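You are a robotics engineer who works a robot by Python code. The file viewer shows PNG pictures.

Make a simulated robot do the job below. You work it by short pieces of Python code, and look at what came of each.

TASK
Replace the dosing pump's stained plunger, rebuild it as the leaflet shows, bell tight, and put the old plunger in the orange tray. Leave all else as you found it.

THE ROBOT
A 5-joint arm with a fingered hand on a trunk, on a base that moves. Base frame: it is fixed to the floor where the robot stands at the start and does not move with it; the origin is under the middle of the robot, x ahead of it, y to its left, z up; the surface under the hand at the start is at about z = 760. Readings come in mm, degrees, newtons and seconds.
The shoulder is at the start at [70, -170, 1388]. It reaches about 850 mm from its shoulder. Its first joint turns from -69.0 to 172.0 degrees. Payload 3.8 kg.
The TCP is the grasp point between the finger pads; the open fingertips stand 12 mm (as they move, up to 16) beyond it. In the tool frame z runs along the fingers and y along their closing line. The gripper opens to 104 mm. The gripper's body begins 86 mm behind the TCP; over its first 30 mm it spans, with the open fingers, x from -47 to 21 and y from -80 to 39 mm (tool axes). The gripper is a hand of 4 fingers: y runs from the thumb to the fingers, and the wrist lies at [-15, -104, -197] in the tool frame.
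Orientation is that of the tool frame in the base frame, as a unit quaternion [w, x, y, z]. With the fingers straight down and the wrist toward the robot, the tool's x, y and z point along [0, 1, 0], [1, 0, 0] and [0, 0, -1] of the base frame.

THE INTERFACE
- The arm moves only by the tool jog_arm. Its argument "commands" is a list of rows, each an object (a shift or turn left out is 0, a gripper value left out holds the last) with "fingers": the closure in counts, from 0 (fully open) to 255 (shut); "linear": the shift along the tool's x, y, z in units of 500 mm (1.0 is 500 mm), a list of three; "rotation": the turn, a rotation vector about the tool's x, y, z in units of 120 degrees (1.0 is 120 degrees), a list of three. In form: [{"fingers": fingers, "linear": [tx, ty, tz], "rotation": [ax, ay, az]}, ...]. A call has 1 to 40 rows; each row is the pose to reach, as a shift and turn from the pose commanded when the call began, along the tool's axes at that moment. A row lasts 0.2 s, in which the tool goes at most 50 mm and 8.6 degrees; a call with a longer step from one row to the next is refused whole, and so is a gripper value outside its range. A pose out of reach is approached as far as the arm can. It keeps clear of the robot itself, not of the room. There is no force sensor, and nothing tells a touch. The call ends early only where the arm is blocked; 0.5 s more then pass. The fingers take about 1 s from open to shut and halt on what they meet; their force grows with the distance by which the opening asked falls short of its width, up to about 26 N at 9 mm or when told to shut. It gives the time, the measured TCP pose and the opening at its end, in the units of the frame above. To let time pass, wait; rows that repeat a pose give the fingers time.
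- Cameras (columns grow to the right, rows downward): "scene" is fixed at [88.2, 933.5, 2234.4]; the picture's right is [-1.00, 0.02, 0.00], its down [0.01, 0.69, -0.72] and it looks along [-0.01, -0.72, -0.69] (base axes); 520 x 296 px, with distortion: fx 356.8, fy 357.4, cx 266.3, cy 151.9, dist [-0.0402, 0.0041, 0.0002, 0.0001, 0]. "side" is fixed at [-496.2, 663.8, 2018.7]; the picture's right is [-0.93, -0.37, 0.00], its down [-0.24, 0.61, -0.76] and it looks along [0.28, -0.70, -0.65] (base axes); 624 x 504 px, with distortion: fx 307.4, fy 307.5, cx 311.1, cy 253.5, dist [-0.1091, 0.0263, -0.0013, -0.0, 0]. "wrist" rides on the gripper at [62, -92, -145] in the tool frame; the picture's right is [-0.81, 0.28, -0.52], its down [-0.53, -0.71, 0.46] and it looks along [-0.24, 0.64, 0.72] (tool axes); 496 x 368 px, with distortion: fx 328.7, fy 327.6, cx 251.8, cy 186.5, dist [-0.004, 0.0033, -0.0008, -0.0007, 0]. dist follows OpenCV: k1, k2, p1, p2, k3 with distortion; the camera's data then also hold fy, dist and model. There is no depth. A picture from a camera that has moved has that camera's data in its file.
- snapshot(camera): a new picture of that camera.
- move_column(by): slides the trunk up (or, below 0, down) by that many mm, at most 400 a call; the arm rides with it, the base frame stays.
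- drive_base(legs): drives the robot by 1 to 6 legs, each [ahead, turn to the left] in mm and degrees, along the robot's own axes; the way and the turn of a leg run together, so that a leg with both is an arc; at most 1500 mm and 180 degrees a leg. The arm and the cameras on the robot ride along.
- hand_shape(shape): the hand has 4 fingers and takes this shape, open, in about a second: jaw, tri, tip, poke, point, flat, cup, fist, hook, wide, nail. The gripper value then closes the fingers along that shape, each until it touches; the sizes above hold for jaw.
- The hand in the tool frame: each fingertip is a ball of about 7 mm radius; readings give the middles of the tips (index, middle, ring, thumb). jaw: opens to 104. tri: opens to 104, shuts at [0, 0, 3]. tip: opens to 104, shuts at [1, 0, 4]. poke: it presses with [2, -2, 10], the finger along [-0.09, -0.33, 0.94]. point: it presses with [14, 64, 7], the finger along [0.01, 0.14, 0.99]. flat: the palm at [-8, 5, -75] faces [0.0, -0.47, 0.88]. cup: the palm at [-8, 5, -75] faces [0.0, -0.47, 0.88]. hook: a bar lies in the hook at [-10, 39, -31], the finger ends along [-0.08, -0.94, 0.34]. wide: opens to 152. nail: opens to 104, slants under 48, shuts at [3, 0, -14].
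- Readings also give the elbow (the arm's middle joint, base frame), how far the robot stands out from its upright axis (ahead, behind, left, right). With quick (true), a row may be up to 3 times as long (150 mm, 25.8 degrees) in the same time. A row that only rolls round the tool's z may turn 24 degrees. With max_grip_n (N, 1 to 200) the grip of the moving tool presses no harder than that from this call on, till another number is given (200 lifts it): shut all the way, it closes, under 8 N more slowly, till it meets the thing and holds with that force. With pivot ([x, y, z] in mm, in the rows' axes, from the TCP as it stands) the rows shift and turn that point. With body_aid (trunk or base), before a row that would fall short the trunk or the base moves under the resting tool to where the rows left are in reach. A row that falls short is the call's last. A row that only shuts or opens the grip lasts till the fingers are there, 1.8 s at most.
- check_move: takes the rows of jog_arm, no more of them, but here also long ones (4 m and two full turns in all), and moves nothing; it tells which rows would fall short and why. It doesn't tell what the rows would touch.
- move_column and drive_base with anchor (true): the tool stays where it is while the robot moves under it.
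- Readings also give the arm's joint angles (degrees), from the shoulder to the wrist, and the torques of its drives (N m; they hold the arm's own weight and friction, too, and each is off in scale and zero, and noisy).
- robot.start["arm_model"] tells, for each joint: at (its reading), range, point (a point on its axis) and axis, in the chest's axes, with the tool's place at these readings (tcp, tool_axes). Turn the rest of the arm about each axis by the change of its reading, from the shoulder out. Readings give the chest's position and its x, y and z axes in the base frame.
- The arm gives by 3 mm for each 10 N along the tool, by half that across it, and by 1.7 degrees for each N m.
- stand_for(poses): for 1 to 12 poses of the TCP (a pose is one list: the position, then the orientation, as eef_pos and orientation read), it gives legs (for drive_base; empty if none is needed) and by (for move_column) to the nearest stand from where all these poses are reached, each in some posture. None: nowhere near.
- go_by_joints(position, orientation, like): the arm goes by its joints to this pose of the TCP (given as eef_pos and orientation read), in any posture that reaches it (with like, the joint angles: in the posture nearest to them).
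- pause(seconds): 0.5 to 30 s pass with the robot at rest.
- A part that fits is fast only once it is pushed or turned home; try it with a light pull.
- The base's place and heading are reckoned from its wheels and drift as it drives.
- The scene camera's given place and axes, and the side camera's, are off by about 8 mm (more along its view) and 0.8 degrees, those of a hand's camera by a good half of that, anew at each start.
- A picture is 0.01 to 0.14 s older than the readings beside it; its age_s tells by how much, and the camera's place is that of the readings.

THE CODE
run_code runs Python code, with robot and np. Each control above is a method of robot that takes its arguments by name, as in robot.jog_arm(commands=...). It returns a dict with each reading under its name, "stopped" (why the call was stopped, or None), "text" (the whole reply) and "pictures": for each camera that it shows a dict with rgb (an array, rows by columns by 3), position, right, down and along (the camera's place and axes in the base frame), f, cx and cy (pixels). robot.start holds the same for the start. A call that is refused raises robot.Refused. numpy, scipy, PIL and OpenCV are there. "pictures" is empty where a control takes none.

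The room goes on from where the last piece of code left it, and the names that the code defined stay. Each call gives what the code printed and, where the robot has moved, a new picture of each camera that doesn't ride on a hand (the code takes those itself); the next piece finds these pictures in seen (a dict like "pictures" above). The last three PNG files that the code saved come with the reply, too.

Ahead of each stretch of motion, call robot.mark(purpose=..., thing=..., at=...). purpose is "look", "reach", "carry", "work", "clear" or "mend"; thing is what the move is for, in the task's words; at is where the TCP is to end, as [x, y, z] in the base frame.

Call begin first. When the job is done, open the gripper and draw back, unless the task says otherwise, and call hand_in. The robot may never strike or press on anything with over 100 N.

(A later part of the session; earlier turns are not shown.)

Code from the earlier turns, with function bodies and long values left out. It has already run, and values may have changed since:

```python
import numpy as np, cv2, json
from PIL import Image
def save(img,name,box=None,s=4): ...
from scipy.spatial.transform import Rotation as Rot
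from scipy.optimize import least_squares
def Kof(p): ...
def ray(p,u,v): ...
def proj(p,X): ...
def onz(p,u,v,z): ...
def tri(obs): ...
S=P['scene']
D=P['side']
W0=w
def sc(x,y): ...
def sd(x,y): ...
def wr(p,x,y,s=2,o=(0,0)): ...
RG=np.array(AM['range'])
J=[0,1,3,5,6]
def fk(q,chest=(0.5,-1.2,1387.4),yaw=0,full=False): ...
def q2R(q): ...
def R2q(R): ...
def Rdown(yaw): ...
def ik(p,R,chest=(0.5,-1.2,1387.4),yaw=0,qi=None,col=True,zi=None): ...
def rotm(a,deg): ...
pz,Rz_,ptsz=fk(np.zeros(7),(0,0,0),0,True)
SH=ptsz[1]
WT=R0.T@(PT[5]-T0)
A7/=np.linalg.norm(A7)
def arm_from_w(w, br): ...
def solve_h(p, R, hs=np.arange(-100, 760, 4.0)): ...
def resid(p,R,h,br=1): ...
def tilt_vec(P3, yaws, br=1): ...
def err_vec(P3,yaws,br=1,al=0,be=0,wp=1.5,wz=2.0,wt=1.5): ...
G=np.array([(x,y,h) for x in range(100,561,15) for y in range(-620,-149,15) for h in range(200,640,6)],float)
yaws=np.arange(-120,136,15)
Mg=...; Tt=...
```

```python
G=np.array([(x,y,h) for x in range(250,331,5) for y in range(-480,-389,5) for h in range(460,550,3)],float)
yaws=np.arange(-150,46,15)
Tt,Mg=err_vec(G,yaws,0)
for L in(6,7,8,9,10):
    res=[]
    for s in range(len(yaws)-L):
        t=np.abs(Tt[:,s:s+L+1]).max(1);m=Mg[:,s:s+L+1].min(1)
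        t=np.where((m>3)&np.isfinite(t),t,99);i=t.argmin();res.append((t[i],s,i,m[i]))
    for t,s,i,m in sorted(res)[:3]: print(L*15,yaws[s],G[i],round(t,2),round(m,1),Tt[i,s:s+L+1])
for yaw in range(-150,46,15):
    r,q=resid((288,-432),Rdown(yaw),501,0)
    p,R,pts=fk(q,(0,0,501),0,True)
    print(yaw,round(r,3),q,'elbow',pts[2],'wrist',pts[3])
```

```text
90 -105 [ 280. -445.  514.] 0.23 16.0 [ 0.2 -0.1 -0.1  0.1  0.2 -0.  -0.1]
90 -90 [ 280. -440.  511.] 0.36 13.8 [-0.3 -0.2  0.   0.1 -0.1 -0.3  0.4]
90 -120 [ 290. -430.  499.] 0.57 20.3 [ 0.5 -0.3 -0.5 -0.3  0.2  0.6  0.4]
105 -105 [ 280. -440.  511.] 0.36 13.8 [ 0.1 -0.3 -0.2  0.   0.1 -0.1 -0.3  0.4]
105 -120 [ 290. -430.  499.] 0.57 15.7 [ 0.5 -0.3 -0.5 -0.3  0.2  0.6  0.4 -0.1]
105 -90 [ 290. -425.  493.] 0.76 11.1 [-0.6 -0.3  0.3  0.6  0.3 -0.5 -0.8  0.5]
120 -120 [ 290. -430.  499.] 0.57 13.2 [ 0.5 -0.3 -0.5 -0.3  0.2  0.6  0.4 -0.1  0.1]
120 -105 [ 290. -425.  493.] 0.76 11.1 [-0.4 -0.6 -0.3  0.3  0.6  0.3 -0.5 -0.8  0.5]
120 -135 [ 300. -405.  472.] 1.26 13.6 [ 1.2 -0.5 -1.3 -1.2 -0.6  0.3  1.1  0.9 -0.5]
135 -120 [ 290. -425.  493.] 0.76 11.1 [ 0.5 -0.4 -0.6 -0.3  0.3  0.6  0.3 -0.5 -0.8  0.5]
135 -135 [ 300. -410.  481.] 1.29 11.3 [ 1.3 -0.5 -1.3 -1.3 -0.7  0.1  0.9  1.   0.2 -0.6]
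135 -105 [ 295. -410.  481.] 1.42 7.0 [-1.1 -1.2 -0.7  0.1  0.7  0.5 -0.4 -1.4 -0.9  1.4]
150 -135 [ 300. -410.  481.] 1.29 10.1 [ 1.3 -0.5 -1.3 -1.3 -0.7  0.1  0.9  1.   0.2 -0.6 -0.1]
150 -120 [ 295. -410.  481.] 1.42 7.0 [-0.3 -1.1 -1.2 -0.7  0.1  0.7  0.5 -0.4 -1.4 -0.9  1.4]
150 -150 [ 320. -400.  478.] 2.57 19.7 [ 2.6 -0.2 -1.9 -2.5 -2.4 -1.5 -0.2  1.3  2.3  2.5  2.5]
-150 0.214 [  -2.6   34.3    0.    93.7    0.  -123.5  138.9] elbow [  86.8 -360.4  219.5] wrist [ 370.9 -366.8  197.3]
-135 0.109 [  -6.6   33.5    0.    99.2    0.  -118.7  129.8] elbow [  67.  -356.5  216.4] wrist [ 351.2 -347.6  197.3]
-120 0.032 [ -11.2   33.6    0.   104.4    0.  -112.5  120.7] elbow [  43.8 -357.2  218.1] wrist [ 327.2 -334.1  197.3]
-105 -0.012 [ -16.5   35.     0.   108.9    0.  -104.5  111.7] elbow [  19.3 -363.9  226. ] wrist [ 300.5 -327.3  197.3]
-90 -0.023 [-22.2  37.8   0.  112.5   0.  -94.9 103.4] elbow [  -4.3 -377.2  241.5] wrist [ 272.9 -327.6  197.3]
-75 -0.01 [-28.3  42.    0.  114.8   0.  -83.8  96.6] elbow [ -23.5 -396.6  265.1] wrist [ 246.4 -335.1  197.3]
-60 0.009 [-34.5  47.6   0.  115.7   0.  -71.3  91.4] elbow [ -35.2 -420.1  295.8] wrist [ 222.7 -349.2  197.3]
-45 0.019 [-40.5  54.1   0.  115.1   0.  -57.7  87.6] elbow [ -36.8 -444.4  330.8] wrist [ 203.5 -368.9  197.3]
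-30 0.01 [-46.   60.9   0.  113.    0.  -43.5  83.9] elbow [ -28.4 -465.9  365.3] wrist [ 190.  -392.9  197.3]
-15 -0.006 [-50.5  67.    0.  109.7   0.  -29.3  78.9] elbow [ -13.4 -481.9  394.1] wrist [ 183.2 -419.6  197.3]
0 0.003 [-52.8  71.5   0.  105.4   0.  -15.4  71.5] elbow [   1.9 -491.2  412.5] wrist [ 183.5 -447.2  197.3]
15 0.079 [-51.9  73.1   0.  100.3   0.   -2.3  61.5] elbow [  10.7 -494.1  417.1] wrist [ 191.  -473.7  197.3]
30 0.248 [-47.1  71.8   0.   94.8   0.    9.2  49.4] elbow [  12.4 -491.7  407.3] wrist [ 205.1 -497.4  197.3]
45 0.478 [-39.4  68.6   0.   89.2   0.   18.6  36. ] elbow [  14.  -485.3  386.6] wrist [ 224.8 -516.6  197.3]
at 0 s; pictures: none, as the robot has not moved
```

```python
CAMt=np.array([62,-92,-145.]);
Rs=q2R([0,.70711,.70711,0]);ps=np.array(robot.start['eef_pos'])
CAMt=Rs.T@(W0['position']-ps);CAMR=Rs.T@np.stack([W0['right'],W0['down'],W0['along']],1)
print(CAMt,CAMR.round(3))
def wcam(p,R):
    c=dict(W0);c['position']=p+R@CAMt;M=R@CAMR;c['right'],c['down'],c['along']=M.T;return c
pts={'LTL':(911,151,1020),'LTR':(786,-235,1020),'LBL':(767,195,765),'LBR':(659,-213,765),'knob':(530,10,965),'plate':(530,10,765),'N':(575,-220,880)}
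for dz in(0,100):
  for th in(0,15,20,25,30,35,45):
    Y=rotm([0,0,1],th);c=wcam(Y@ps+[0,0,dz],Y@Rs)
    print(dz,th,{k:tuple(int(x) for x in proj(c,v)[0]) for k,v in pts.items()})
print()
for pos,z,yaw in(((288,-432),1040,0),((288,-432),1040,-30),((288,-432),1040,-57)):
  for th in(25,35,45,57):
    Y=rotm([0,0,1],th);c=wcam(Y@np.r_[pos,z],Y@Rdown(yaw))
    print(yaw,th,{k:tuple(int(x) for x in proj(c,v)[0]) for k,v in pts.items()})
for h in range(380,600,20):
    print(h,[round(float(x),1) for x in err_vec(np.array([[288,-432,h]],float),np.arange(-120,46,15),0)[0][0]])
```

```text
[  61.6  -91.1 -143.3] [[-0.8 -0.5 -0.2]
 [ 0.3 -0.7  0.6]
 [-0.5  0.5  0.7]]
0 0 {'LTL': (-74, -385), 'LTR': (211, -68), 'LBL': (-170, -109), 'LBR': (84, 130), 'knob': (-488, -236), 'plate': (-224, 74), 'N': (55, 117)}
0 15 {'LTL': (149, -177), 'LTR': (339, 85), 'LBL': (9, -3), 'LBR': (163, 235), 'knob': (-158, -7), 'plate': (-81, 167), 'N': (149, 257)}
0 20 {'LTL': (201, -126), 'LTR': (379, 142), 'LBL': (52, 28), 'LBR': (184, 276), 'knob': (-95, 52), 'plate': (-47, 199), 'N': (173, 313)}
0 25 {'LTL': (248, -77), 'LTR': (419, 204), 'LBL': (90, 59), 'LBR': (203, 320), 'knob': (-43, 112), 'plate': (-17, 233), 'N': (195, 376)}
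0 30 {'LTL': (291, -30), 'LTR': (461, 275), 'LBL': (124, 91), 'LBR': (220, 370), 'knob': (0, 176), 'plate': (7, 270), 'N': (214, 450)}
0 35 {'LTL': (331, 16), 'LTR': (507, 359), 'LBL': (155, 123), 'LBR': (234, 427), 'knob': (38, 244), 'plate': (28, 310), 'N': (231, 540)}
0 45 {'LTL': (408, 116), 'LTR': (629, 607), 'LBL': (208, 193), 'LBR': (255, 573), 'knob': (97, 413), 'plate': (59, 403), 'N': (254, 812)}
100 0 {'LTL': (-52, -237), 'LTR': (177, 10), 'LBL': (-140, -33), 'LBR': (74, 166), 'knob': (-305, -25), 'plate': (-177, 135), 'N': (48, 169)}
100 15 {'LTL': (129, -89), 'LTR': (282, 139), 'LBL': (10, 48), 'LBR': (142, 257), 'knob': (-108, 104), 'plate': (-63, 207), 'N': (123, 283)}
100 20 {'LTL': (174, -48), 'LTR': (313, 187), 'LBL': (48, 74), 'LBR': (160, 292), 'knob': (-64, 146), 'plate': (-35, 233), 'N': (141, 329)}
100 25 {'LTL': (214, -8), 'LTR': (343, 239), 'LBL': (81, 101), 'LBR': (175, 331), 'knob': (-27, 189), 'plate': (-11, 261), 'N': (157, 379)}
100 30 {'LTL': (251, 31), 'LTR': (373, 298), 'LBL': (111, 128), 'LBR': (188, 374), 'knob': (4, 236), 'plate': (9, 292), 'N': (170, 437)}
100 35 {'LTL': (285, 71), 'LTR': (403, 366), 'LBL': (138, 156), 'LBR': (199, 421), 'knob': (32, 286), 'plate': (26, 325), 'N': (180, 505)}
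100 45 {'LTL': (349, 158), 'LTR': (470, 548), 'LBL': (184, 217), 'LBR': (211, 540), 'knob': (72, 406), 'plate': (51, 401), 'N': (187, 688)}

0 25 {'LTL': (255, -110), 'LTR': (382, 88), 'LBL': (126, 6), 'LBR': (221, 200), 'knob': (79, -15), 'plate': (59, 115), 'N': (221, 196)}
0 35 {'LTL': (321, -35), 'LTR': (440, 184), 'LBL': (178, 59), 'LBR': (246, 273), 'knob': (133, 60), 'plate': (95, 169), 'N': (248, 287)}
0 45 {'LTL': (380, 39), 'LTR': (504, 310), 'LBL': (222, 115), 'LBR': (263, 363), 'knob': (175, 146), 'plate': (120, 230), 'N': (265, 405)}
0 57 {'LTL': (451, 142), 'LTR': (610, 557), 'LBL': (265, 189), 'LBR': (269, 510), 'knob': (210, 274), 'plate': (137, 319), 'N': (267, 624)}
-30 25 {'LTL': (4, -288), 'LTR': (277, -7), 'LBL': (-96, -42), 'LBR': (155, 165), 'knob': (-163, -25), 'plate': (-87, 149), 'N': (163, 171)}
-30 35 {'LTL': (149, -166), 'LTR': (358, 79), 'LBL': (21, 15), 'LBR': (210, 223), 'knob': (-7, 68), 'plate': (1, 194), 'N': (227, 244)}
-30 45 {'LTL': (252, -72), 'LTR': (433, 172), 'LBL': (109, 68), 'LBR': (257, 289), 'knob': (103, 155), 'plate': (70, 245), 'N': (283, 330)}
-30 57 {'LTL': (352, 28), 'LTR': (525, 305), 'LBL': (191, 134), 'LBR': (305, 386), 'knob': (205, 268), 'plate': (134, 315), 'N': (342, 461)}
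-57 25 {'LTL': (-1354, -1246), 'LTR': (141, -87), 'LBL': (-575, -42), 'LBR': (77, 158), 'knob': (-671, 88), 'plate': (-250, 263), 'N': (98, 171)}
-57 35 {'LTL': (-190, -367), 'LTR': (265, 1), 'LBL': (-219, 17), 'LBR': (162, 195), 'knob': (-175, 150), 'plate': (-84, 264), 'N': (196, 218)}
-57 45 {'LTL': (68, -188), 'LTR': (359, 79), 'LBL': (-39, 59), 'LBR': (230, 237), 'knob': (38, 200), 'plate': (29, 280), 'N': (273, 271)}
-57 57 {'LTL': (236, -64), 'LTR': (452, 171), 'LBL': (100, 107), 'LBR': (298, 297), 'knob': (199, 265), 'plate': (130, 313), 'N': (350, 345)}
380 [5.1, 5.1, 6.0, nan, nan, nan, nan, nan, nan, nan, nan, nan]
400 [4.5, 4.3, 4.9, 6.3, nan, nan, nan, nan, nan, nan, nan, nan]
420 [3.8, 3.4, 3.8, 4.7, nan, nan, nan, nan, nan, nan, nan, nan]
440 [3.1, 2.5, 2.7, 3.3, 3.6, nan, nan, nan, nan, nan, nan, nan]
460 [2.3, 1.6, 1.6, 2.1, 2.4, 1.3, nan, nan, nan, nan, nan, nan]
480 [1.5, 0.7, 0.6, 0.9, 1.3, 1.0, -0.5, -2.5, nan, nan, nan, 4.2]
500 [0.7, -0.2, -0.4, -0.2, 0.3, 0.5, 0.2, -0.2, -0.1, 1.6, 5.0, 10.3]
520 [-0.1, -1.1, -1.4, -1.2, -0.6, -0.0, 0.6, 1.2, 2.6, 5.2, 9.2, 15.3]
540 [-0.9, -2.0, -2.3, -2.1, -1.5, -0.5, 0.7, 2.2, 4.5, 7.9, 12.6, 19.7]
560 [-1.7, -2.8, -3.2, -3.0, -2.2, -1.0, 0.7, 2.9, 6.0, 10.1, 15.6, 23.8]
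580 [-2.5, -3.7, -4.1, -3.8, -3.0, -1.5, 0.6, 3.5, 7.1, 11.9, 18.2, 27.5]
at 0 s; pictures: none, as the robot has not moved
```

```python
import matplotlib; matplotlib.use('Agg'); import matplotlib.pyplot as plt
cands=[(288,-432),(300,-405),(315,-395),(300,-375),(330,-380),(320,-350),(350,-360),(350,-320),(385,-305),(300,-330),(270,-380),(330,-430)]
fig,axs=plt.subplots(3,4,figsize=(18,12))
hs=np.arange(300,600,4.);yaws=np.arange(-130,121,5)
for ax,c in zip(axs.flat,cands):
    G=np.c_[np.full_like(hs,c[0]),np.full_like(hs,c[1]),hs]
    for br,cm in((0,'Blues_r'),(1,'Reds_r')):
        Tt,Mg=err_vec(G,yaws,br);Tt=np.where(Mg>1,np.abs(Tt),np.nan)
        ax.contourf(yaws,hs,Tt,levels=[0,.5,1,2,3],cmap=cm,alpha=.7)
    ax.set_title(str(c));ax.grid()
plt.tight_layout();plt.savefig('a.png',dpi=80);plt.close()
```

```text
Traceback (most recent call last):
  File "code11", line 2, in <module>
    import matplotlib; matplotlib.use('Agg'); import matplotlib.pyplot as plt
    ^^^^^^^^^^^^^^^^^
ModuleNotFoundError: No module named 'matplotlib'
at 0 s; pictures: none, as the robot has not moved
```

```python
def maps(cands,hs=np.arange(300,600,3.),yaws=np.arange(-130,121,4)):
    tiles=[]
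    for c in cands:
        G=np.c_[np.full_like(hs,c[0]),np.full_like(hs,c[1]),hs]
        im=np.full((len(hs),len(yaws),3),255,np.uint8)
        for br in(0,1):
            Tt,Mg=err_vec(G,yaws,br);Tt=np.where(Mg>1,np.abs(Tt),np.nan)
            for lv,g in((3,225),(2,185),(1,120),(.5,30)):
                m=Tt<lv
                if br==0: im[m,0]=g;im[m,1]=np.minimum(im[m,1],g)
                else: im[m,2]=g;im[m,1]=np.minimum(im[m,1],g)
        im=cv2.resize(im[::-1],(len(yaws)*6,len(hs)*3),interpolation=cv2.INTER_NEAREST)
        for y in range(-120,121,30):
            x=int((y-yaws[0])/4*6+3);cv2.line(im,(x,0),(x,300),(170,170,170),1);cv2.putText(im,str(y),(x-14,295),0,.35,(0,0,0))
        for h in range(350,600,50):
            y=int(300-(h-300));cv2.line(im,(0,y),(400,y),(170,170,170),1);cv2.putText(im,str(h),(0,y),0,.35,(0,0,0))
        cv2.putText(im,str(c),(240,18),0,.55,(0,0,0));im[:,-1]=0;im[-1]=0;tiles.append(im)
    Image.fromarray(np.vstack([np.hstack(tiles[i:i+4]) for i in range(0,len(tiles),4)])).save('a.png')
maps([(288,-432),(300,-405),(315,-395),(300,-375),(330,-380),(320,-350),(350,-360),(350,-320),(385,-305),(300,-330),(270,-380),(330,-430)])
```

```text
at 0 s; pictures: a.png
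```

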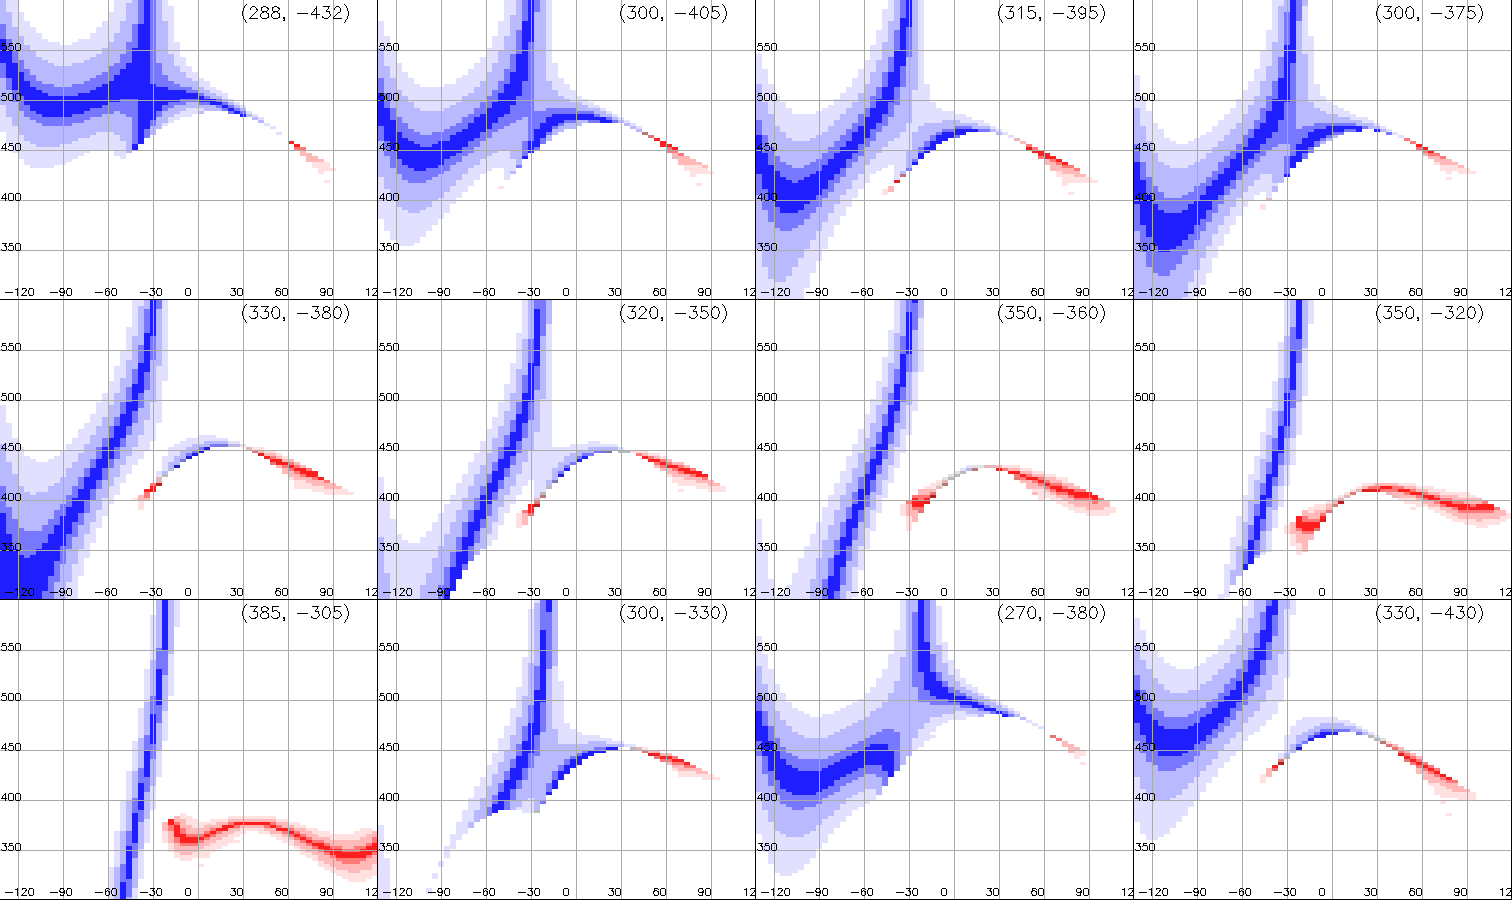

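```python
LOG=[]
def show(r):
    print({k:r[k] for k in('stopped','time','eef_pos','orientation','grip_width','joint angles','robot x, y, heading','chest position')})
def snap(cam='wrist'):
    r=robot.snapshot(camera=cam);p=r['pictures'][cam];p['r']={k:v for k,v in r.items() if k not in('pictures',)};LOG.append(p);return p
robot.mark(purpose='reach',thing="dosing pump's bell",at=[530,10,1030])
r=robot.move_column(by=100);show(r)
r=robot.drive_base(legs=[[0,19]]);show(r)
W1=snap();save(W1['rgb'],'a.png',None,3)
print({a:b for a,b in W1.items() if a not in('rgb','r')})
```

```text
{'stopped': None, 'time': 1.7, 'eef_pos': [469.7, -392.1, 1127.0], 'orientation': [-0.001, 0.707, 0.707, 0.0], 'grip_width': 103.8, 'joint angles': [-53.0, 120.4, 0.0, 109.3, 0.0, -19.2, 120.4], 'robot x, y, heading': [1.0, 4.7, -0.2], 'chest position': [0.5, -0.8, 1487.2]}
{'stopped': None, 'time': 3.4, 'eef_pos': [569.4, -222.6, 1127.9], 'orientation': [0.0, 0.584, 0.812, 0.0], 'grip_width': 103.8, 'joint angles': [-53.0, 120.3, 0.0, 109.3, 0.0, -19.2, 120.3], 'robot x, y, heading': [-3.0, 1.2, 18.5], 'chest position': [-0.1, -1.7, 1487.2]}
{'position': array([ 462.1, -192.7, 1271.8]), 'right': array([ 0.5, -0.7,  0.5]), 'down': array([-0.5, -0.7, -0.5]), 'along': array([ 0.7, -0. , -0.7]), 'f': 328.7, 'cx': 251.8, 'cy': 186.5, 'fy': 327.6, 'dist': array([-0.,  0., -0., -0.,  0.]), 'model': 'radial', 'age_s': 0.023}
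at 3 s; pictures: scene, side, a.png
```

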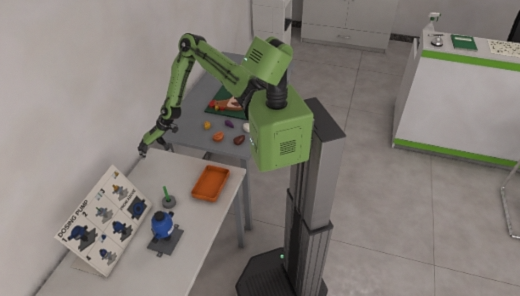

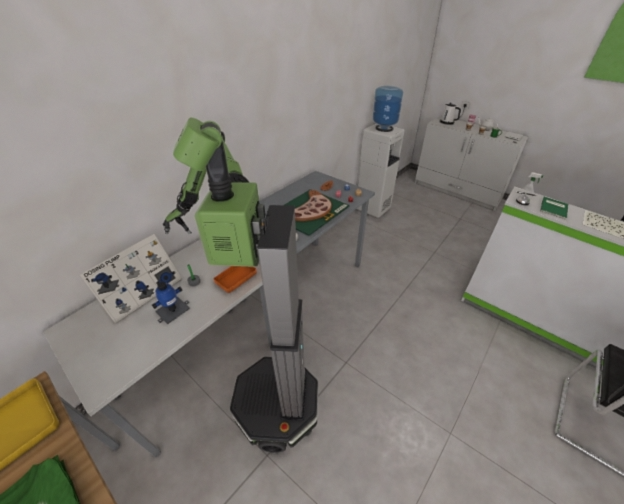

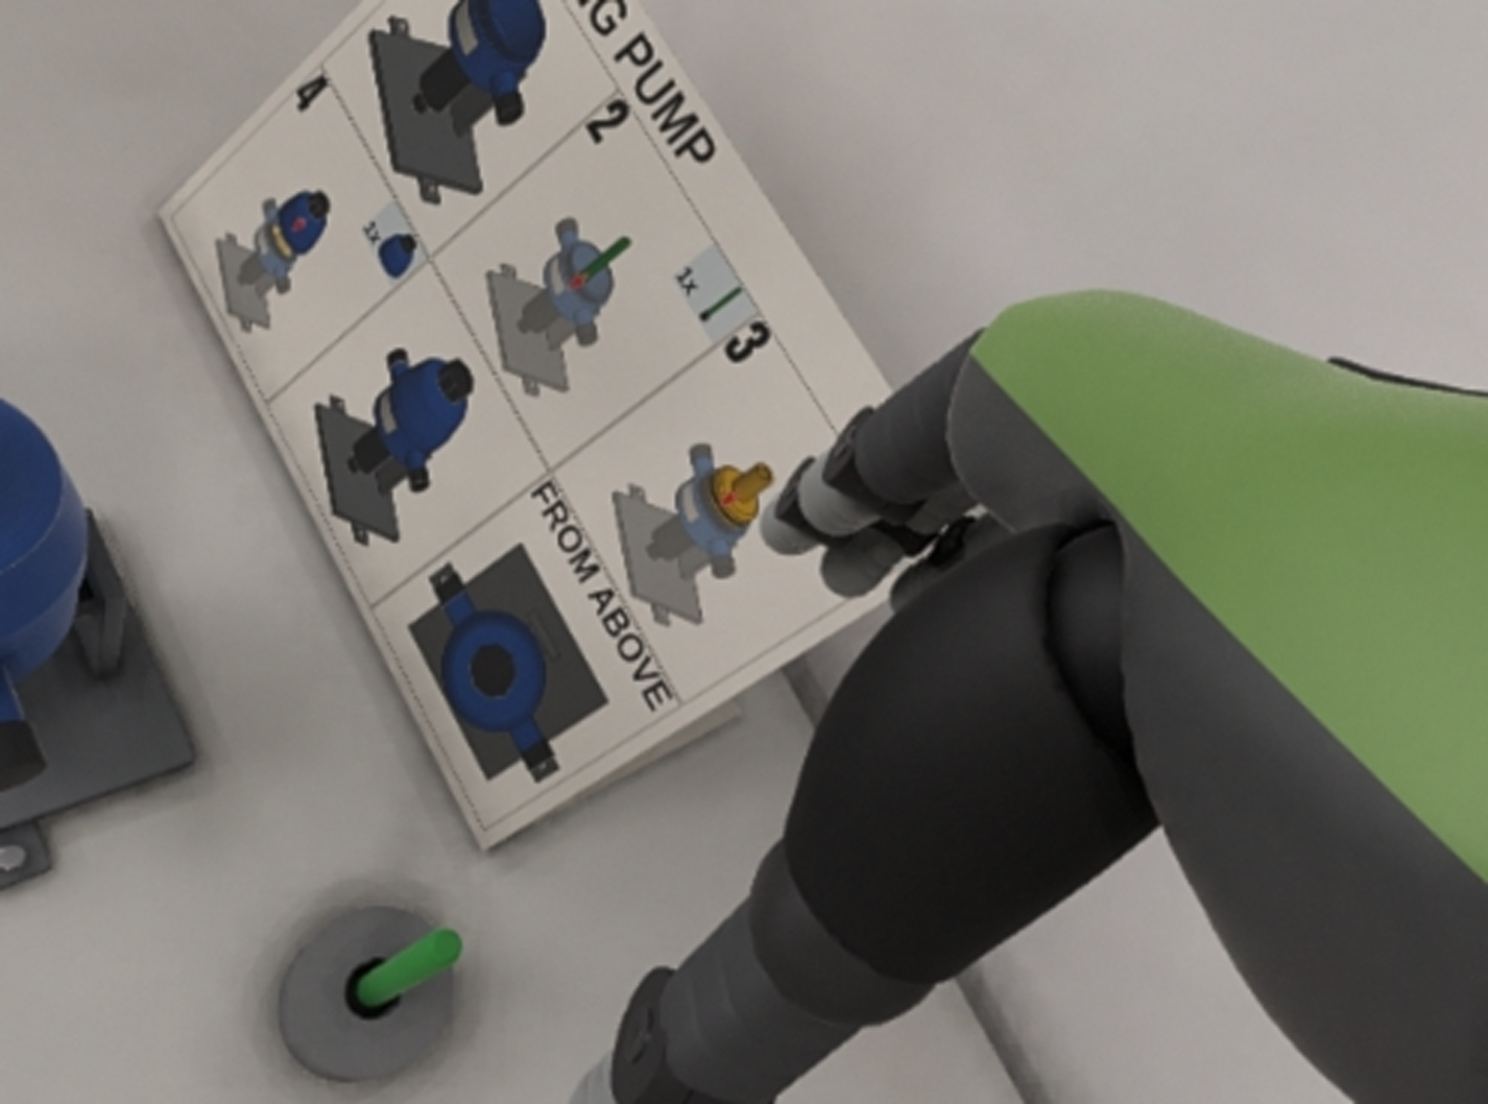

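```python
def avg(cam='wrist',n=4):
    ps_=[robot.snapshot(camera=cam) for _ in range(n)]
    p=dict(ps_[-1]['pictures'][cam]);p['rgb']=np.mean([x['pictures'][cam]['rgb'] for x in ps_],0).round().astype(np.uint8)
    p['r']={k:v for k,v in ps_[-1].items() if k!='pictures'};LOG.append(p);return p
W1=avg()
print('top',tri([wr(W0,126,218),wr(W1,446,945,3)]),'hole',tri([wr(W0,108,331),wr(W1,372,988,3)]),'BR',tri([wr(W0,177,257),wr(W1,485,851,3)]))
print('BL',onz(*wr(W1,158,212,3),765),'plate corner',onz(*wr(W1,194,760,3),765),'bolt',onz(*wr(W1,8,858,3),768))
BR=np.array([662,-220,765.]);BL=onz(*wr(W1,158,212,3),765);ex=(BR-BL)/np.linalg.norm(BR-BL);inw=np.array([-ex[1],ex[0],0]);up=inw*.47+np.array([0,0,.883])
u,v=np.meshgrid(np.arange(-10,440,.33),np.arange(320,-10,-.33))
X=BL+u[...,None]*ex+v[...,None]*up
m=proj(W1,X.reshape(-1,3)).reshape(u.shape+(2,)).astype(np.float32)
Image.fromarray(cv2.remap(W1['rgb'],m[...,0],m[...,1],cv2.INTER_LANCZOS4)).save('a.png')
S1=avg('scene');D1=avg('side')
save(S1['rgb'],'b.png',(130,175,210,265),12)
save(D1['rgb'],'c.png',(140,255,220,335),12)
```

```text
top (array([ 575.6, -225.9,  898.5]), [0.9, 0.9]) hole (array([ 574.3, -225.7,  796.4]), [0.3, 0.3]) BR (array([ 656.9, -218.8,  777.5]), [0.4, 0.4])
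BL [781.8 181.9 765. ] plate corner [593.8 -94.6 765. ] bolt [518.5 -84.1 768. ]
at 3 s; pictures: a.png, b.png, c.png
```

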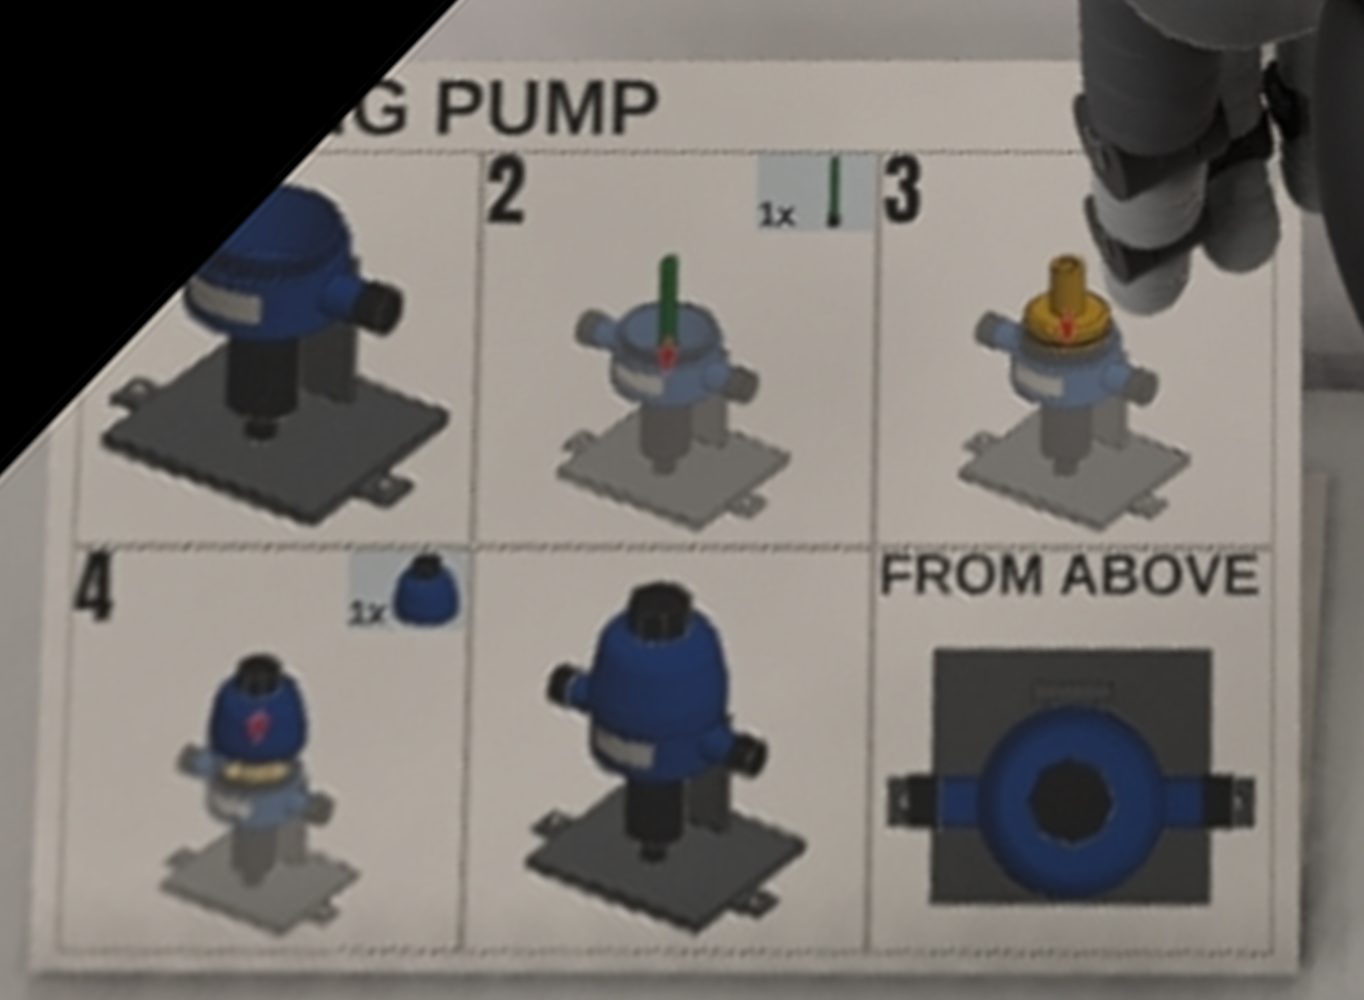

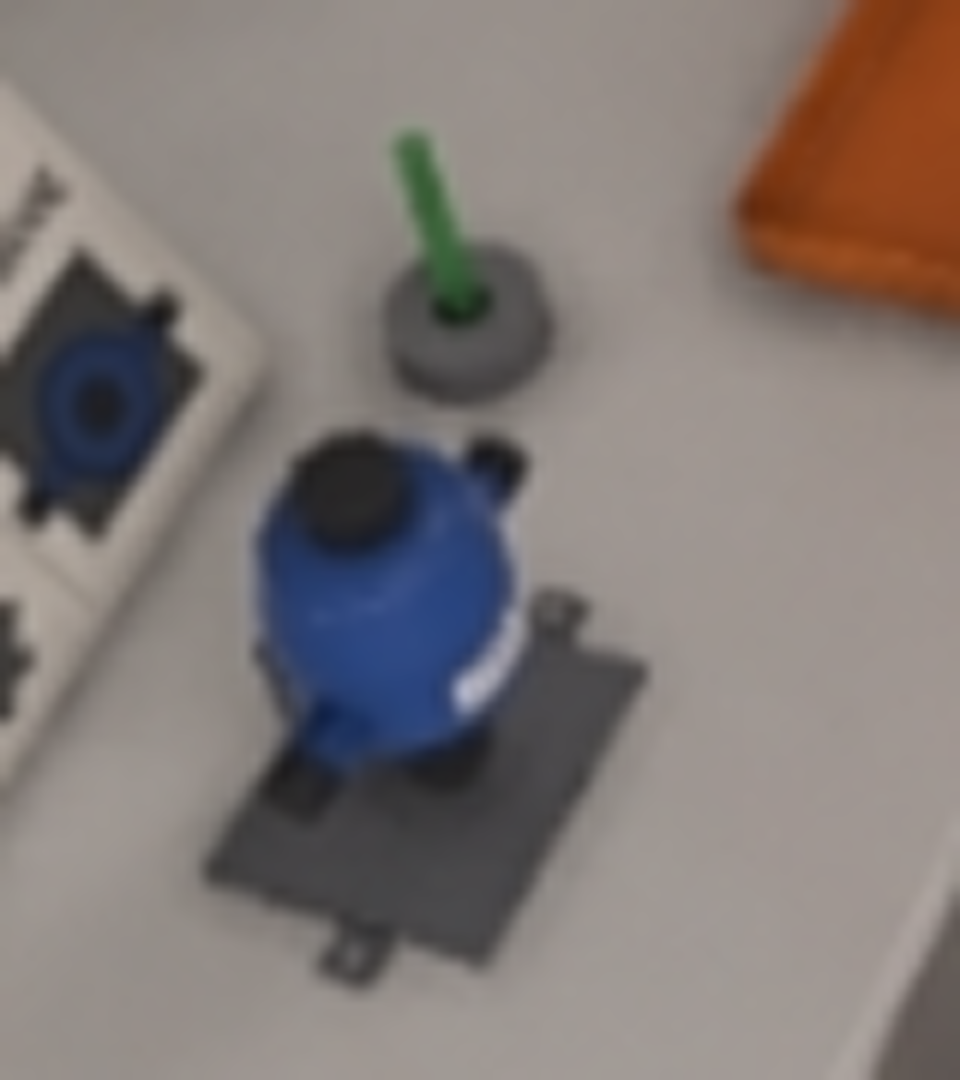

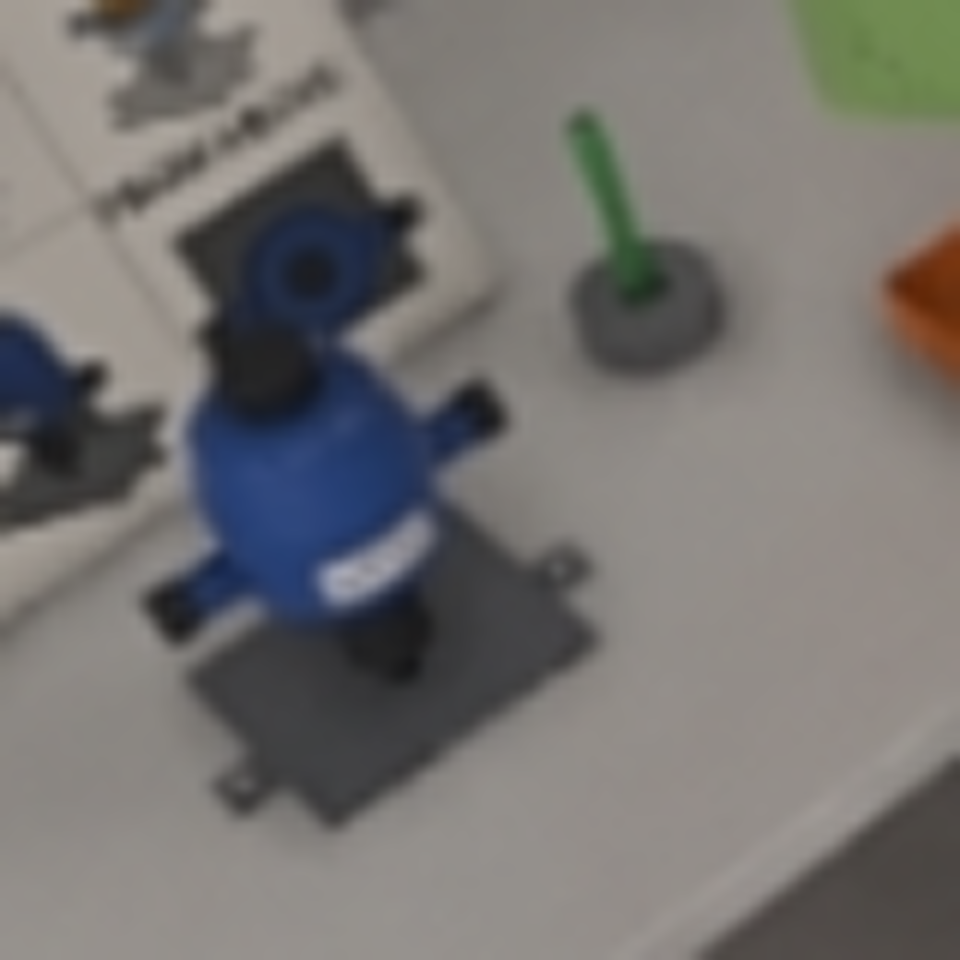

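```python
S1['cam']='scene';D1['cam']='side';W0['cam']='wrist';W1['cam']='wrist';S['cam']='scene';D['cam']='side'
W0['stand']=0;W1['stand']=1
W0['r']=robot.start
def s12(x,y):return wr(S1,x,y,12,(130,175))
def d12(x,y):return wr(D1,x,y,12,(140,255))
OBS={
'Ntop':[s12(412,146),d12(582,122),wr(W0,126,218),wr(W1,446,945,3)],
'Nhole':[s12(461,300),d12(638,282),wr(W0,108,331),wr(W1,372,988,3)],
'LBR':[s12(270,360),d12(497,290),wr(W0,177,257),wr(W1,485,851,3)],
'LBL':[sc(400,824),sd(272,620),wr(W1,158,212,3)],
'LTR':[sc(436,148),sd(504,84)],'LTL':[sc(84,582),sd(62,328)],
'boltR':[s12(558,613),d12(562,568),wr(W1,8,858,3)],
'boltL':[s12(355,955),d12(246,783)],
'pFL':[s12(486,965),d12(335,825)],'pFR':[s12(652,668),d12(601,635)],'pBL':[s12(205,875),d12(186,680)],
'knob':[s12(350,480),d12(264,362)],
'portL':[s12(300,785),d12(175,607)],'portR':[s12(497,462),d12(480,408)],
}
ZP={'LBR':(763,3),'LBL':(763,3),'boltR':(769,3),'boltL':(769,3),'pFL':(765,3),'pFR':(765,3),'pBL':(765,3)}
def adj(p,x):
    c=dict(p);cam=p['cam'];i={'scene':0,'side':6,'wrist':12}[cam]
    M=np.stack([p['right'],p['down'],p['along']],1)
    pos=np.array(p['position'])+M@x[i:i+3];M=M@Rot.from_rotvec(np.radians(x[i+3:i+6])).as_matrix()
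    if cam=='wrist':
        k=18+3*p['stand'];Y=rotm([0,0,1],x[k+2]);pos=Y@pos+[x[k],x[k+1],0];M=Y@M
    c['position']=pos;c['right'],c['down'],c['along']=M.T;return c
def BA(OBS,ZP,ns,ref,extra=None):
    names=list(OBS);n0=18+3*ns
    x0=np.r_[np.zeros(n0),np.concatenate([tri(OBS[k])[0] for k in names])]
    sig=np.r_[[6,6,10,.6,.6,.6]*2,[3,3,4,.35,.35,.35],np.concatenate([[.01,.01,.001] if s==ref else [4,4,.5] for s in range(ns)])]
    def f(x):
        r=[x[:n0]/sig];cache={};Xs={}
        for i,k in enumerate(names):
            X=x[n0+3*i:n0+3*i+3];Xs[k]=X
            for p,u,v in OBS[k]:
                if id(p) not in cache: cache[id(p)]=adj(p,x)
                r.append((proj(cache[id(p)],X)[0]-[u,v])/(.7 if p['cam']=='wrist' else .4))
            if k in ZP: r.append([(X[2]-ZP[k][0])/ZP[k][1]])
        if extra: r.append(extra(x,Xs))
        return np.concatenate(r)
    s=least_squares(f,x0,loss='soft_l1')
    return s.x[:n0],{k:s.x[n0+3*i:n0+3*i+3] for i,k in enumerate(names)},s
xc,PTS,s=BA(OBS,ZP,2,1)
print(xc,s.cost)
for k,v in PTS.items():print(k,v)
print('mid bolts',(PTS['boltL']+PTS['boltR'])/2)
```

```text
[-0.2 -0.3  4.1 -0.2 -0.2 -0.   0.2 -1.  -3.2  0.4  0.3  0.2 -0.1 -0.3  0.1 -0.1 -0.  -0.1  0.1 -0.7 -0.2 -0.   0.   0. ] 7.8619255698698245
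Ntop [ 577.  -226.9  894.1]
Nhole [ 575.5 -227.2  791.6]
LBR [ 663.3 -218.8  764. ]
LBL [781.  180.8 764.5]
LTR [ 803.1 -258.  1025.4]
LTL [ 927.6  136.1 1018.7]
boltR [517.9 -84.4 767. ]
boltL [567.9  70.8 768. ]
pFL [518.4  72.4 764.2]
pFR [474.5 -58.2 765.9]
pBL [634.8  34.5 764.9]
knob [544.4  -7.9 962. ]
portL [568.3  61.9 872.7]
portR [518.3 -76.7 878.6]
mid bolts [542.9  -6.8 767.5]
at 3 s; pictures: none, as the robot has not moved
```

```python
Sa=adj(S1,xc)
for q in [(1008,150),(1140,178),(1050,372),(908,335)]: print('tray',onz(Sa,*sc(*q)[1:],788).round())
for q in [(665,45),(1236,178),(880,930),(0,890)]: print('table',onz(Sa,*sc(*q)[1:],760).round())
robot.mark(purpose='reach',thing="dosing pump's bell",at=[543,-7,1030])
r=robot.hand_shape(shape='tri');print(r['fingertips'],r['grip_width'])
r=robot.drive_base(legs=[[49,31.5]]);show(r);print(r['chest axes'])
W2=avg();W2['cam']='wrist';W2['stand']=2
save(W2['rgb'],'a.png',None,3)
```

```text
tray [ 398. -479.  788.]
tray [ 272. -440.  788.]
tray [ 336. -214.  788.]
tray [ 463. -257.  788.]
table [ 768. -661.  760.]
table [ 185. -465.  760.]
table [418. 260. 760.]
table [1063.  228.  760.]
[[7.5, 58.0, 3.5], [-9.5, 59.2, 4.2], [-25.6, -7.7, -51.8], [0.2, -59.7, 2.1]] 102.1
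{'stopped': None, 'time': 6.4, 'eef_pos': [641.0, 134.7, 1128.8], 'orientation': [-0.001, 0.342, 0.94, 0.0], 'grip_width': 102.1, 'joint angles': [-53.0, 120.3, 0.0, 109.3, 0.0, -19.2, 120.3], 'robot x, y, heading': [38.7, 27.4, 50.0], 'chest position': [40.4, 26.2, 1488.7]}
[[0.6433, 0.7656, 0.0006], [-0.7656, 0.6433, 0.0007], [0.0002, -0.0009, 1.0]]
at 6 s; pictures: scene, side, a.png
```

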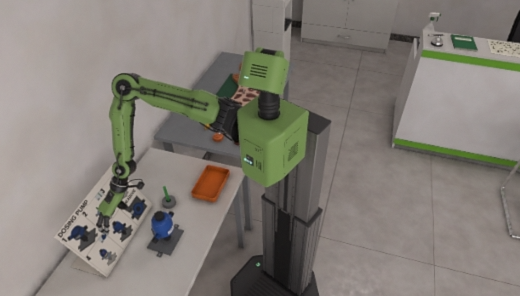

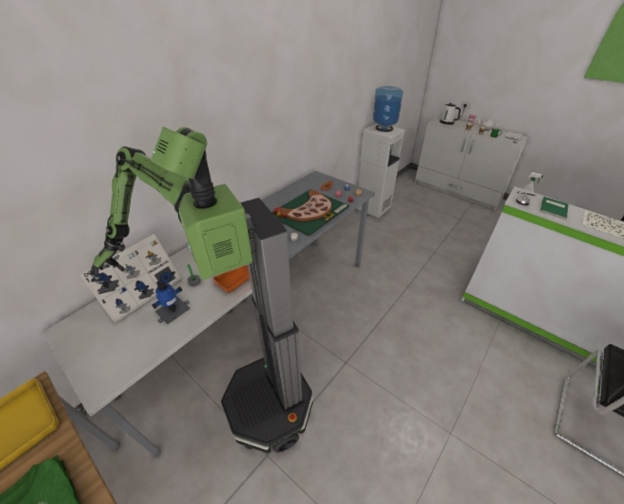

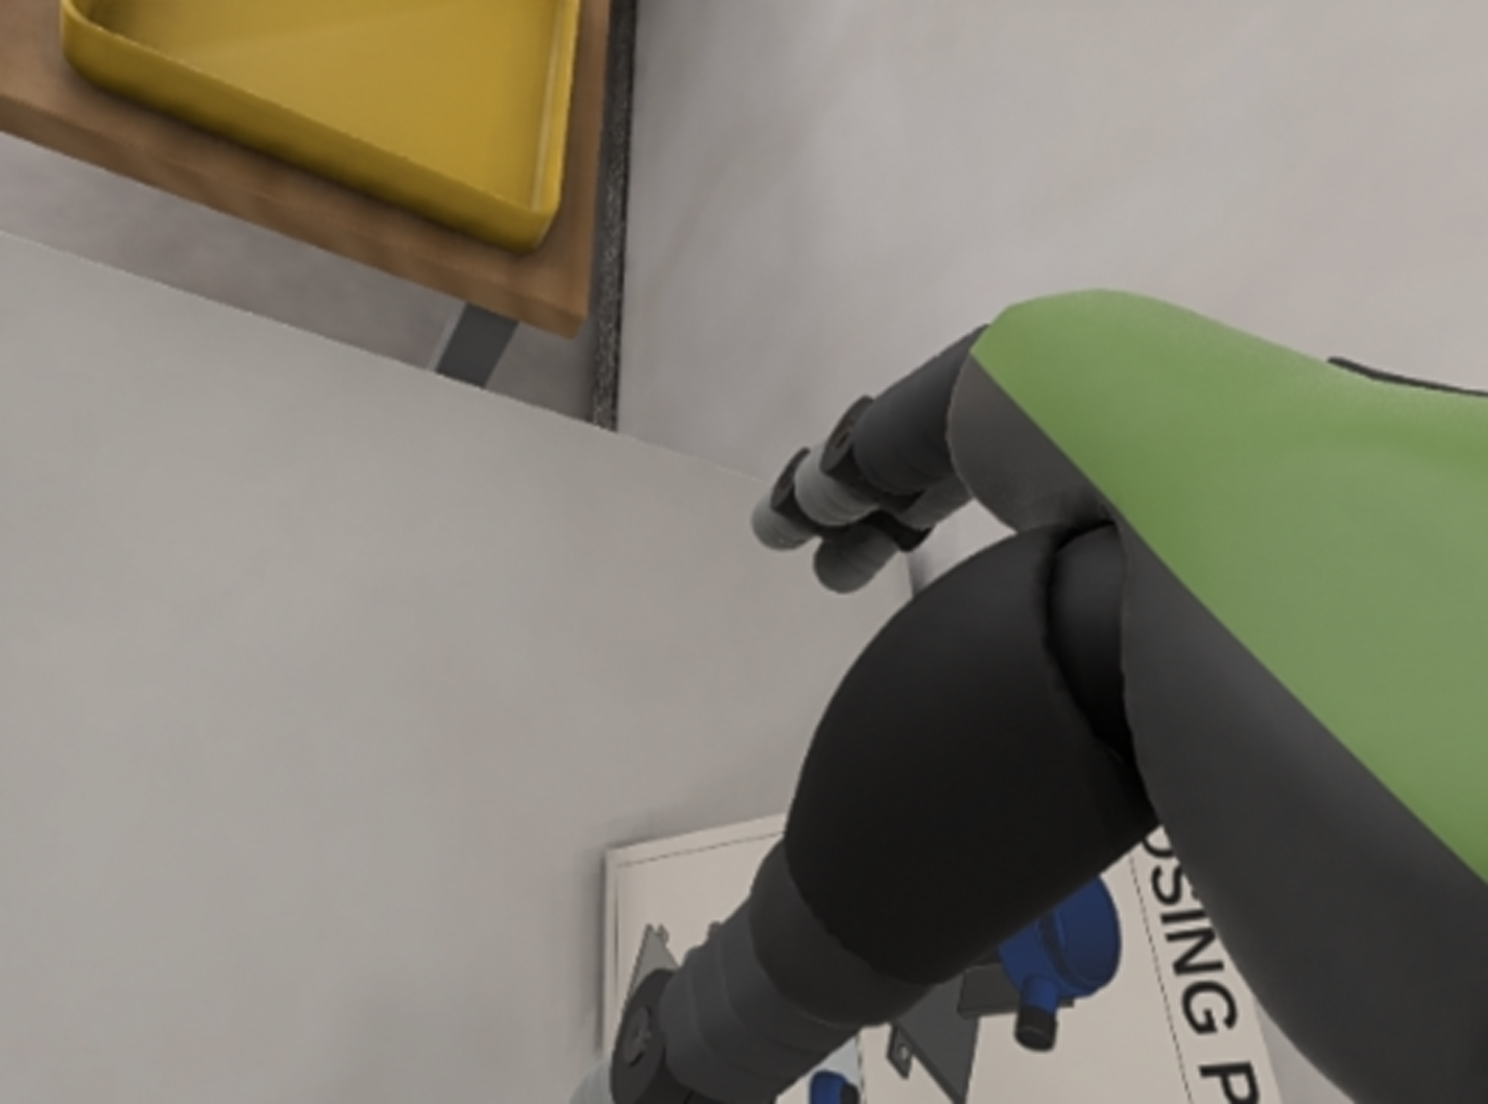

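```python
class St: pass
ST=St();ST.ch=np.array([39.8,26.6,1487.6]);ST.th=49.97
ST.q=np.array([-52.98,120.3,0,109.26,0,-19.23,120.29])
def FK(q,full=False,ch=None): return fk(q,ST.ch if ch is None else ch,ST.th,full)
def torob(p): return rotm([0,0,1],-ST.th)@(np.r_[p[0],p[1],0]-np.r_[ST.ch[:2],0])
def Rw(yr): return Rdown(yr+ST.th)
def near(p,R,qi,wp=(1.5,1.5,2.),wt=1.5,wy=.5,ch=None,reg=1e-3):
    def f(x):
        q=np.zeros(7);q[J]=x;pp,RR=FK(q,ch=ch)
        e=np.degrees(Rot.from_matrix(RR@R.T).as_rotvec())
        return np.r_[(pp-p)/wp,e[:2]/wt,e[2]/wy,(x-qi[J])*reg]
    lo=RG[J,0]+.7;hi=RG[J,1]-.7
    s=least_squares(f,np.clip(qi[J],lo+1e-3,hi-1e-3),bounds=(lo,hi))
    q=np.zeros(7);q[J]=s.x;return q
def desc(q,ch=None):
    p,R=FK(q,ch=ch);tilt=np.degrees(np.arccos(min(1,-R[2,2])));yaw=np.degrees(np.arctan2(R[1,1],R[0,1]))-ST.th
    return f'p={p} yaw_r={(yaw+180)%360-180:.1f} tilt={tilt:.1f} q={q[J]}'
def cmdpose():
    # the controller's commanded pose, read back through check_move (moves nothing)
    def ft(v):
        r=robot.check_move(commands=[dict(linear=[float(x)/500 for x in v])])
        k=[k for k in r if k.startswith('fingertips at')][0];return np.array(r[k],float).mean(0)
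    L=1500.
    A=[(ft(np.eye(3)[i]*L),ft(-np.eye(3)[i]*L)) for i in range(3)]
    R=np.stack([(a-b)/(2*L) for a,b in A],1);U,_,Vt=np.linalg.svd(R);R=U@Vt
    c=np.mean([(a+b)/2 for a,b in A],0)
    tips=np.array(robot.snapshot(camera='wrist')['fingertips']).mean(0)
    return c-R@tips,R
def dens(qs,mm=30,deg=6,dq=9):
    # resample a joint path into rows with eased ends
    qs=np.array(qs);fine=[qs[0]]
    for a,b in zip(qs[:-1],qs[1:]):
        n=max(1,int(np.abs(b-a).max()/.7));fine+= [a+(b-a)*(i+1)/n for i in range(n)]
    fine=np.array(fine);ps_=[FK(q) for q in fine];s=[0]
    for i in range(1,len(fine)):
        s.append(s[-1]+1e-9+max(np.linalg.norm(ps_[i][0]-ps_[i-1][0])/mm,np.degrees(Rot.from_matrix(ps_[i][1]@ps_[i-1][1].T).magnitude())/deg,np.abs(fine[i]-fine[i-1]).max()/dq))
    s=np.array(s);n=max(1,int(np.ceil(s[-1])))
    w=np.ones(n) if n<3 else np.r_[.55,np.ones(n-1),.45]
    t=np.cumsum(w)/w.sum()*s[-1]
    return [np.array([np.interp(x,s,fine[:,j]) for j in range(7)]) for x in t]
def mkrows(qs,fing=None,cp=None):
    p0,Rc=cmdpose() if cp is None else cp;rows=[]
    for i,q in enumerate(qs):
        p,R=FK(q);d=dict(linear=[float(x) for x in Rc.T@(p-p0)/500],rotation=[float(x) for x in np.degrees(Rot.from_matrix(Rc.T@R).as_rotvec())/120])
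        if fing is not None:
            f=fing[i] if hasattr(fing,'__len__') else fing
            if f is not None: d['fingers']=int(round(f))
        rows.append(d)
    return rows
def chk(rows): return robot.check_move(commands=rows)['text'].split('\n')[0]
def meas(r):
    R=q2R(r['orientation']);yaw=np.degrees(np.arctan2(R[1,1],R[0,1]))-ST.th
    print('t',r['time'],'stop',r['stopped'],'pos',r['eef_pos'],'yaw_r %.1f tilt %.1f'%((yaw+180)%360-180,np.degrees(np.arccos(min(1,-R[2,2])))),'w',r['grip_width'],'q',[r['joint angles'][j] for j in J],'tq',[r['joint torques'][j] for j in J],'ch',r['chest position'])
def go(qs,fing=None,**kw):
    rows=mkrows(qs,fing);c=chk(rows)
    if 'would fall short' in c: print('CHECK:',c);raise RuntimeError('short')
    r=robot.jog_arm(commands=rows,**kw);ST.q=qs[-1].copy();print('want',desc(ST.q));meas(r);return r
def col(by):
    r=robot.move_column(by=float(by));ST.ch=ST.ch+[0,0,by];print('want',desc(ST.q));meas(r);return r
cp=cmdpose();print(cp,FK(ST.q))
PK=np.array([543.5,-7.]);print('pump in robot frame',torob(PK))
qA=near(np.r_[PK+[10,15],1040],Rw(-15),resid(torob(PK),Rdown(-15),480,0)[1],wt=6);print(desc(qA))
qB=near(np.r_[PK,1010],Rw(-115),resid(torob(PK),Rdown(-115),478,0)[1]);print(desc(qB))
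pa=dens([ST.q,qA]);pb=dens([qA,qB])
for q in pa+pb:print(desc(q))
print(chk(mkrows(pa+pb,cp=cp)))
c=wcam(*FK(qA));print(proj(c,[PTS['knob'],PTS['boltL'],PTS['boltR'],PTS['portL'],PTS['portR']]))
```

```text
Traceback (most recent call last):
  File "code17", line 61, in <module>
    cp=cmdpose();print(cp,FK(ST.q))
  File "code17", line 28, in cmdpose
    tips=np.array(robot.snapshot(camera='wrist')['fingertips']).mean(0)
                  ~~~~~~~~~~~~~~~~~~~~~~~~~~~~~~^^^^^^^^^^^^^^
KeyError: 'fingertips'
at 6 s; pictures: scene, side
```

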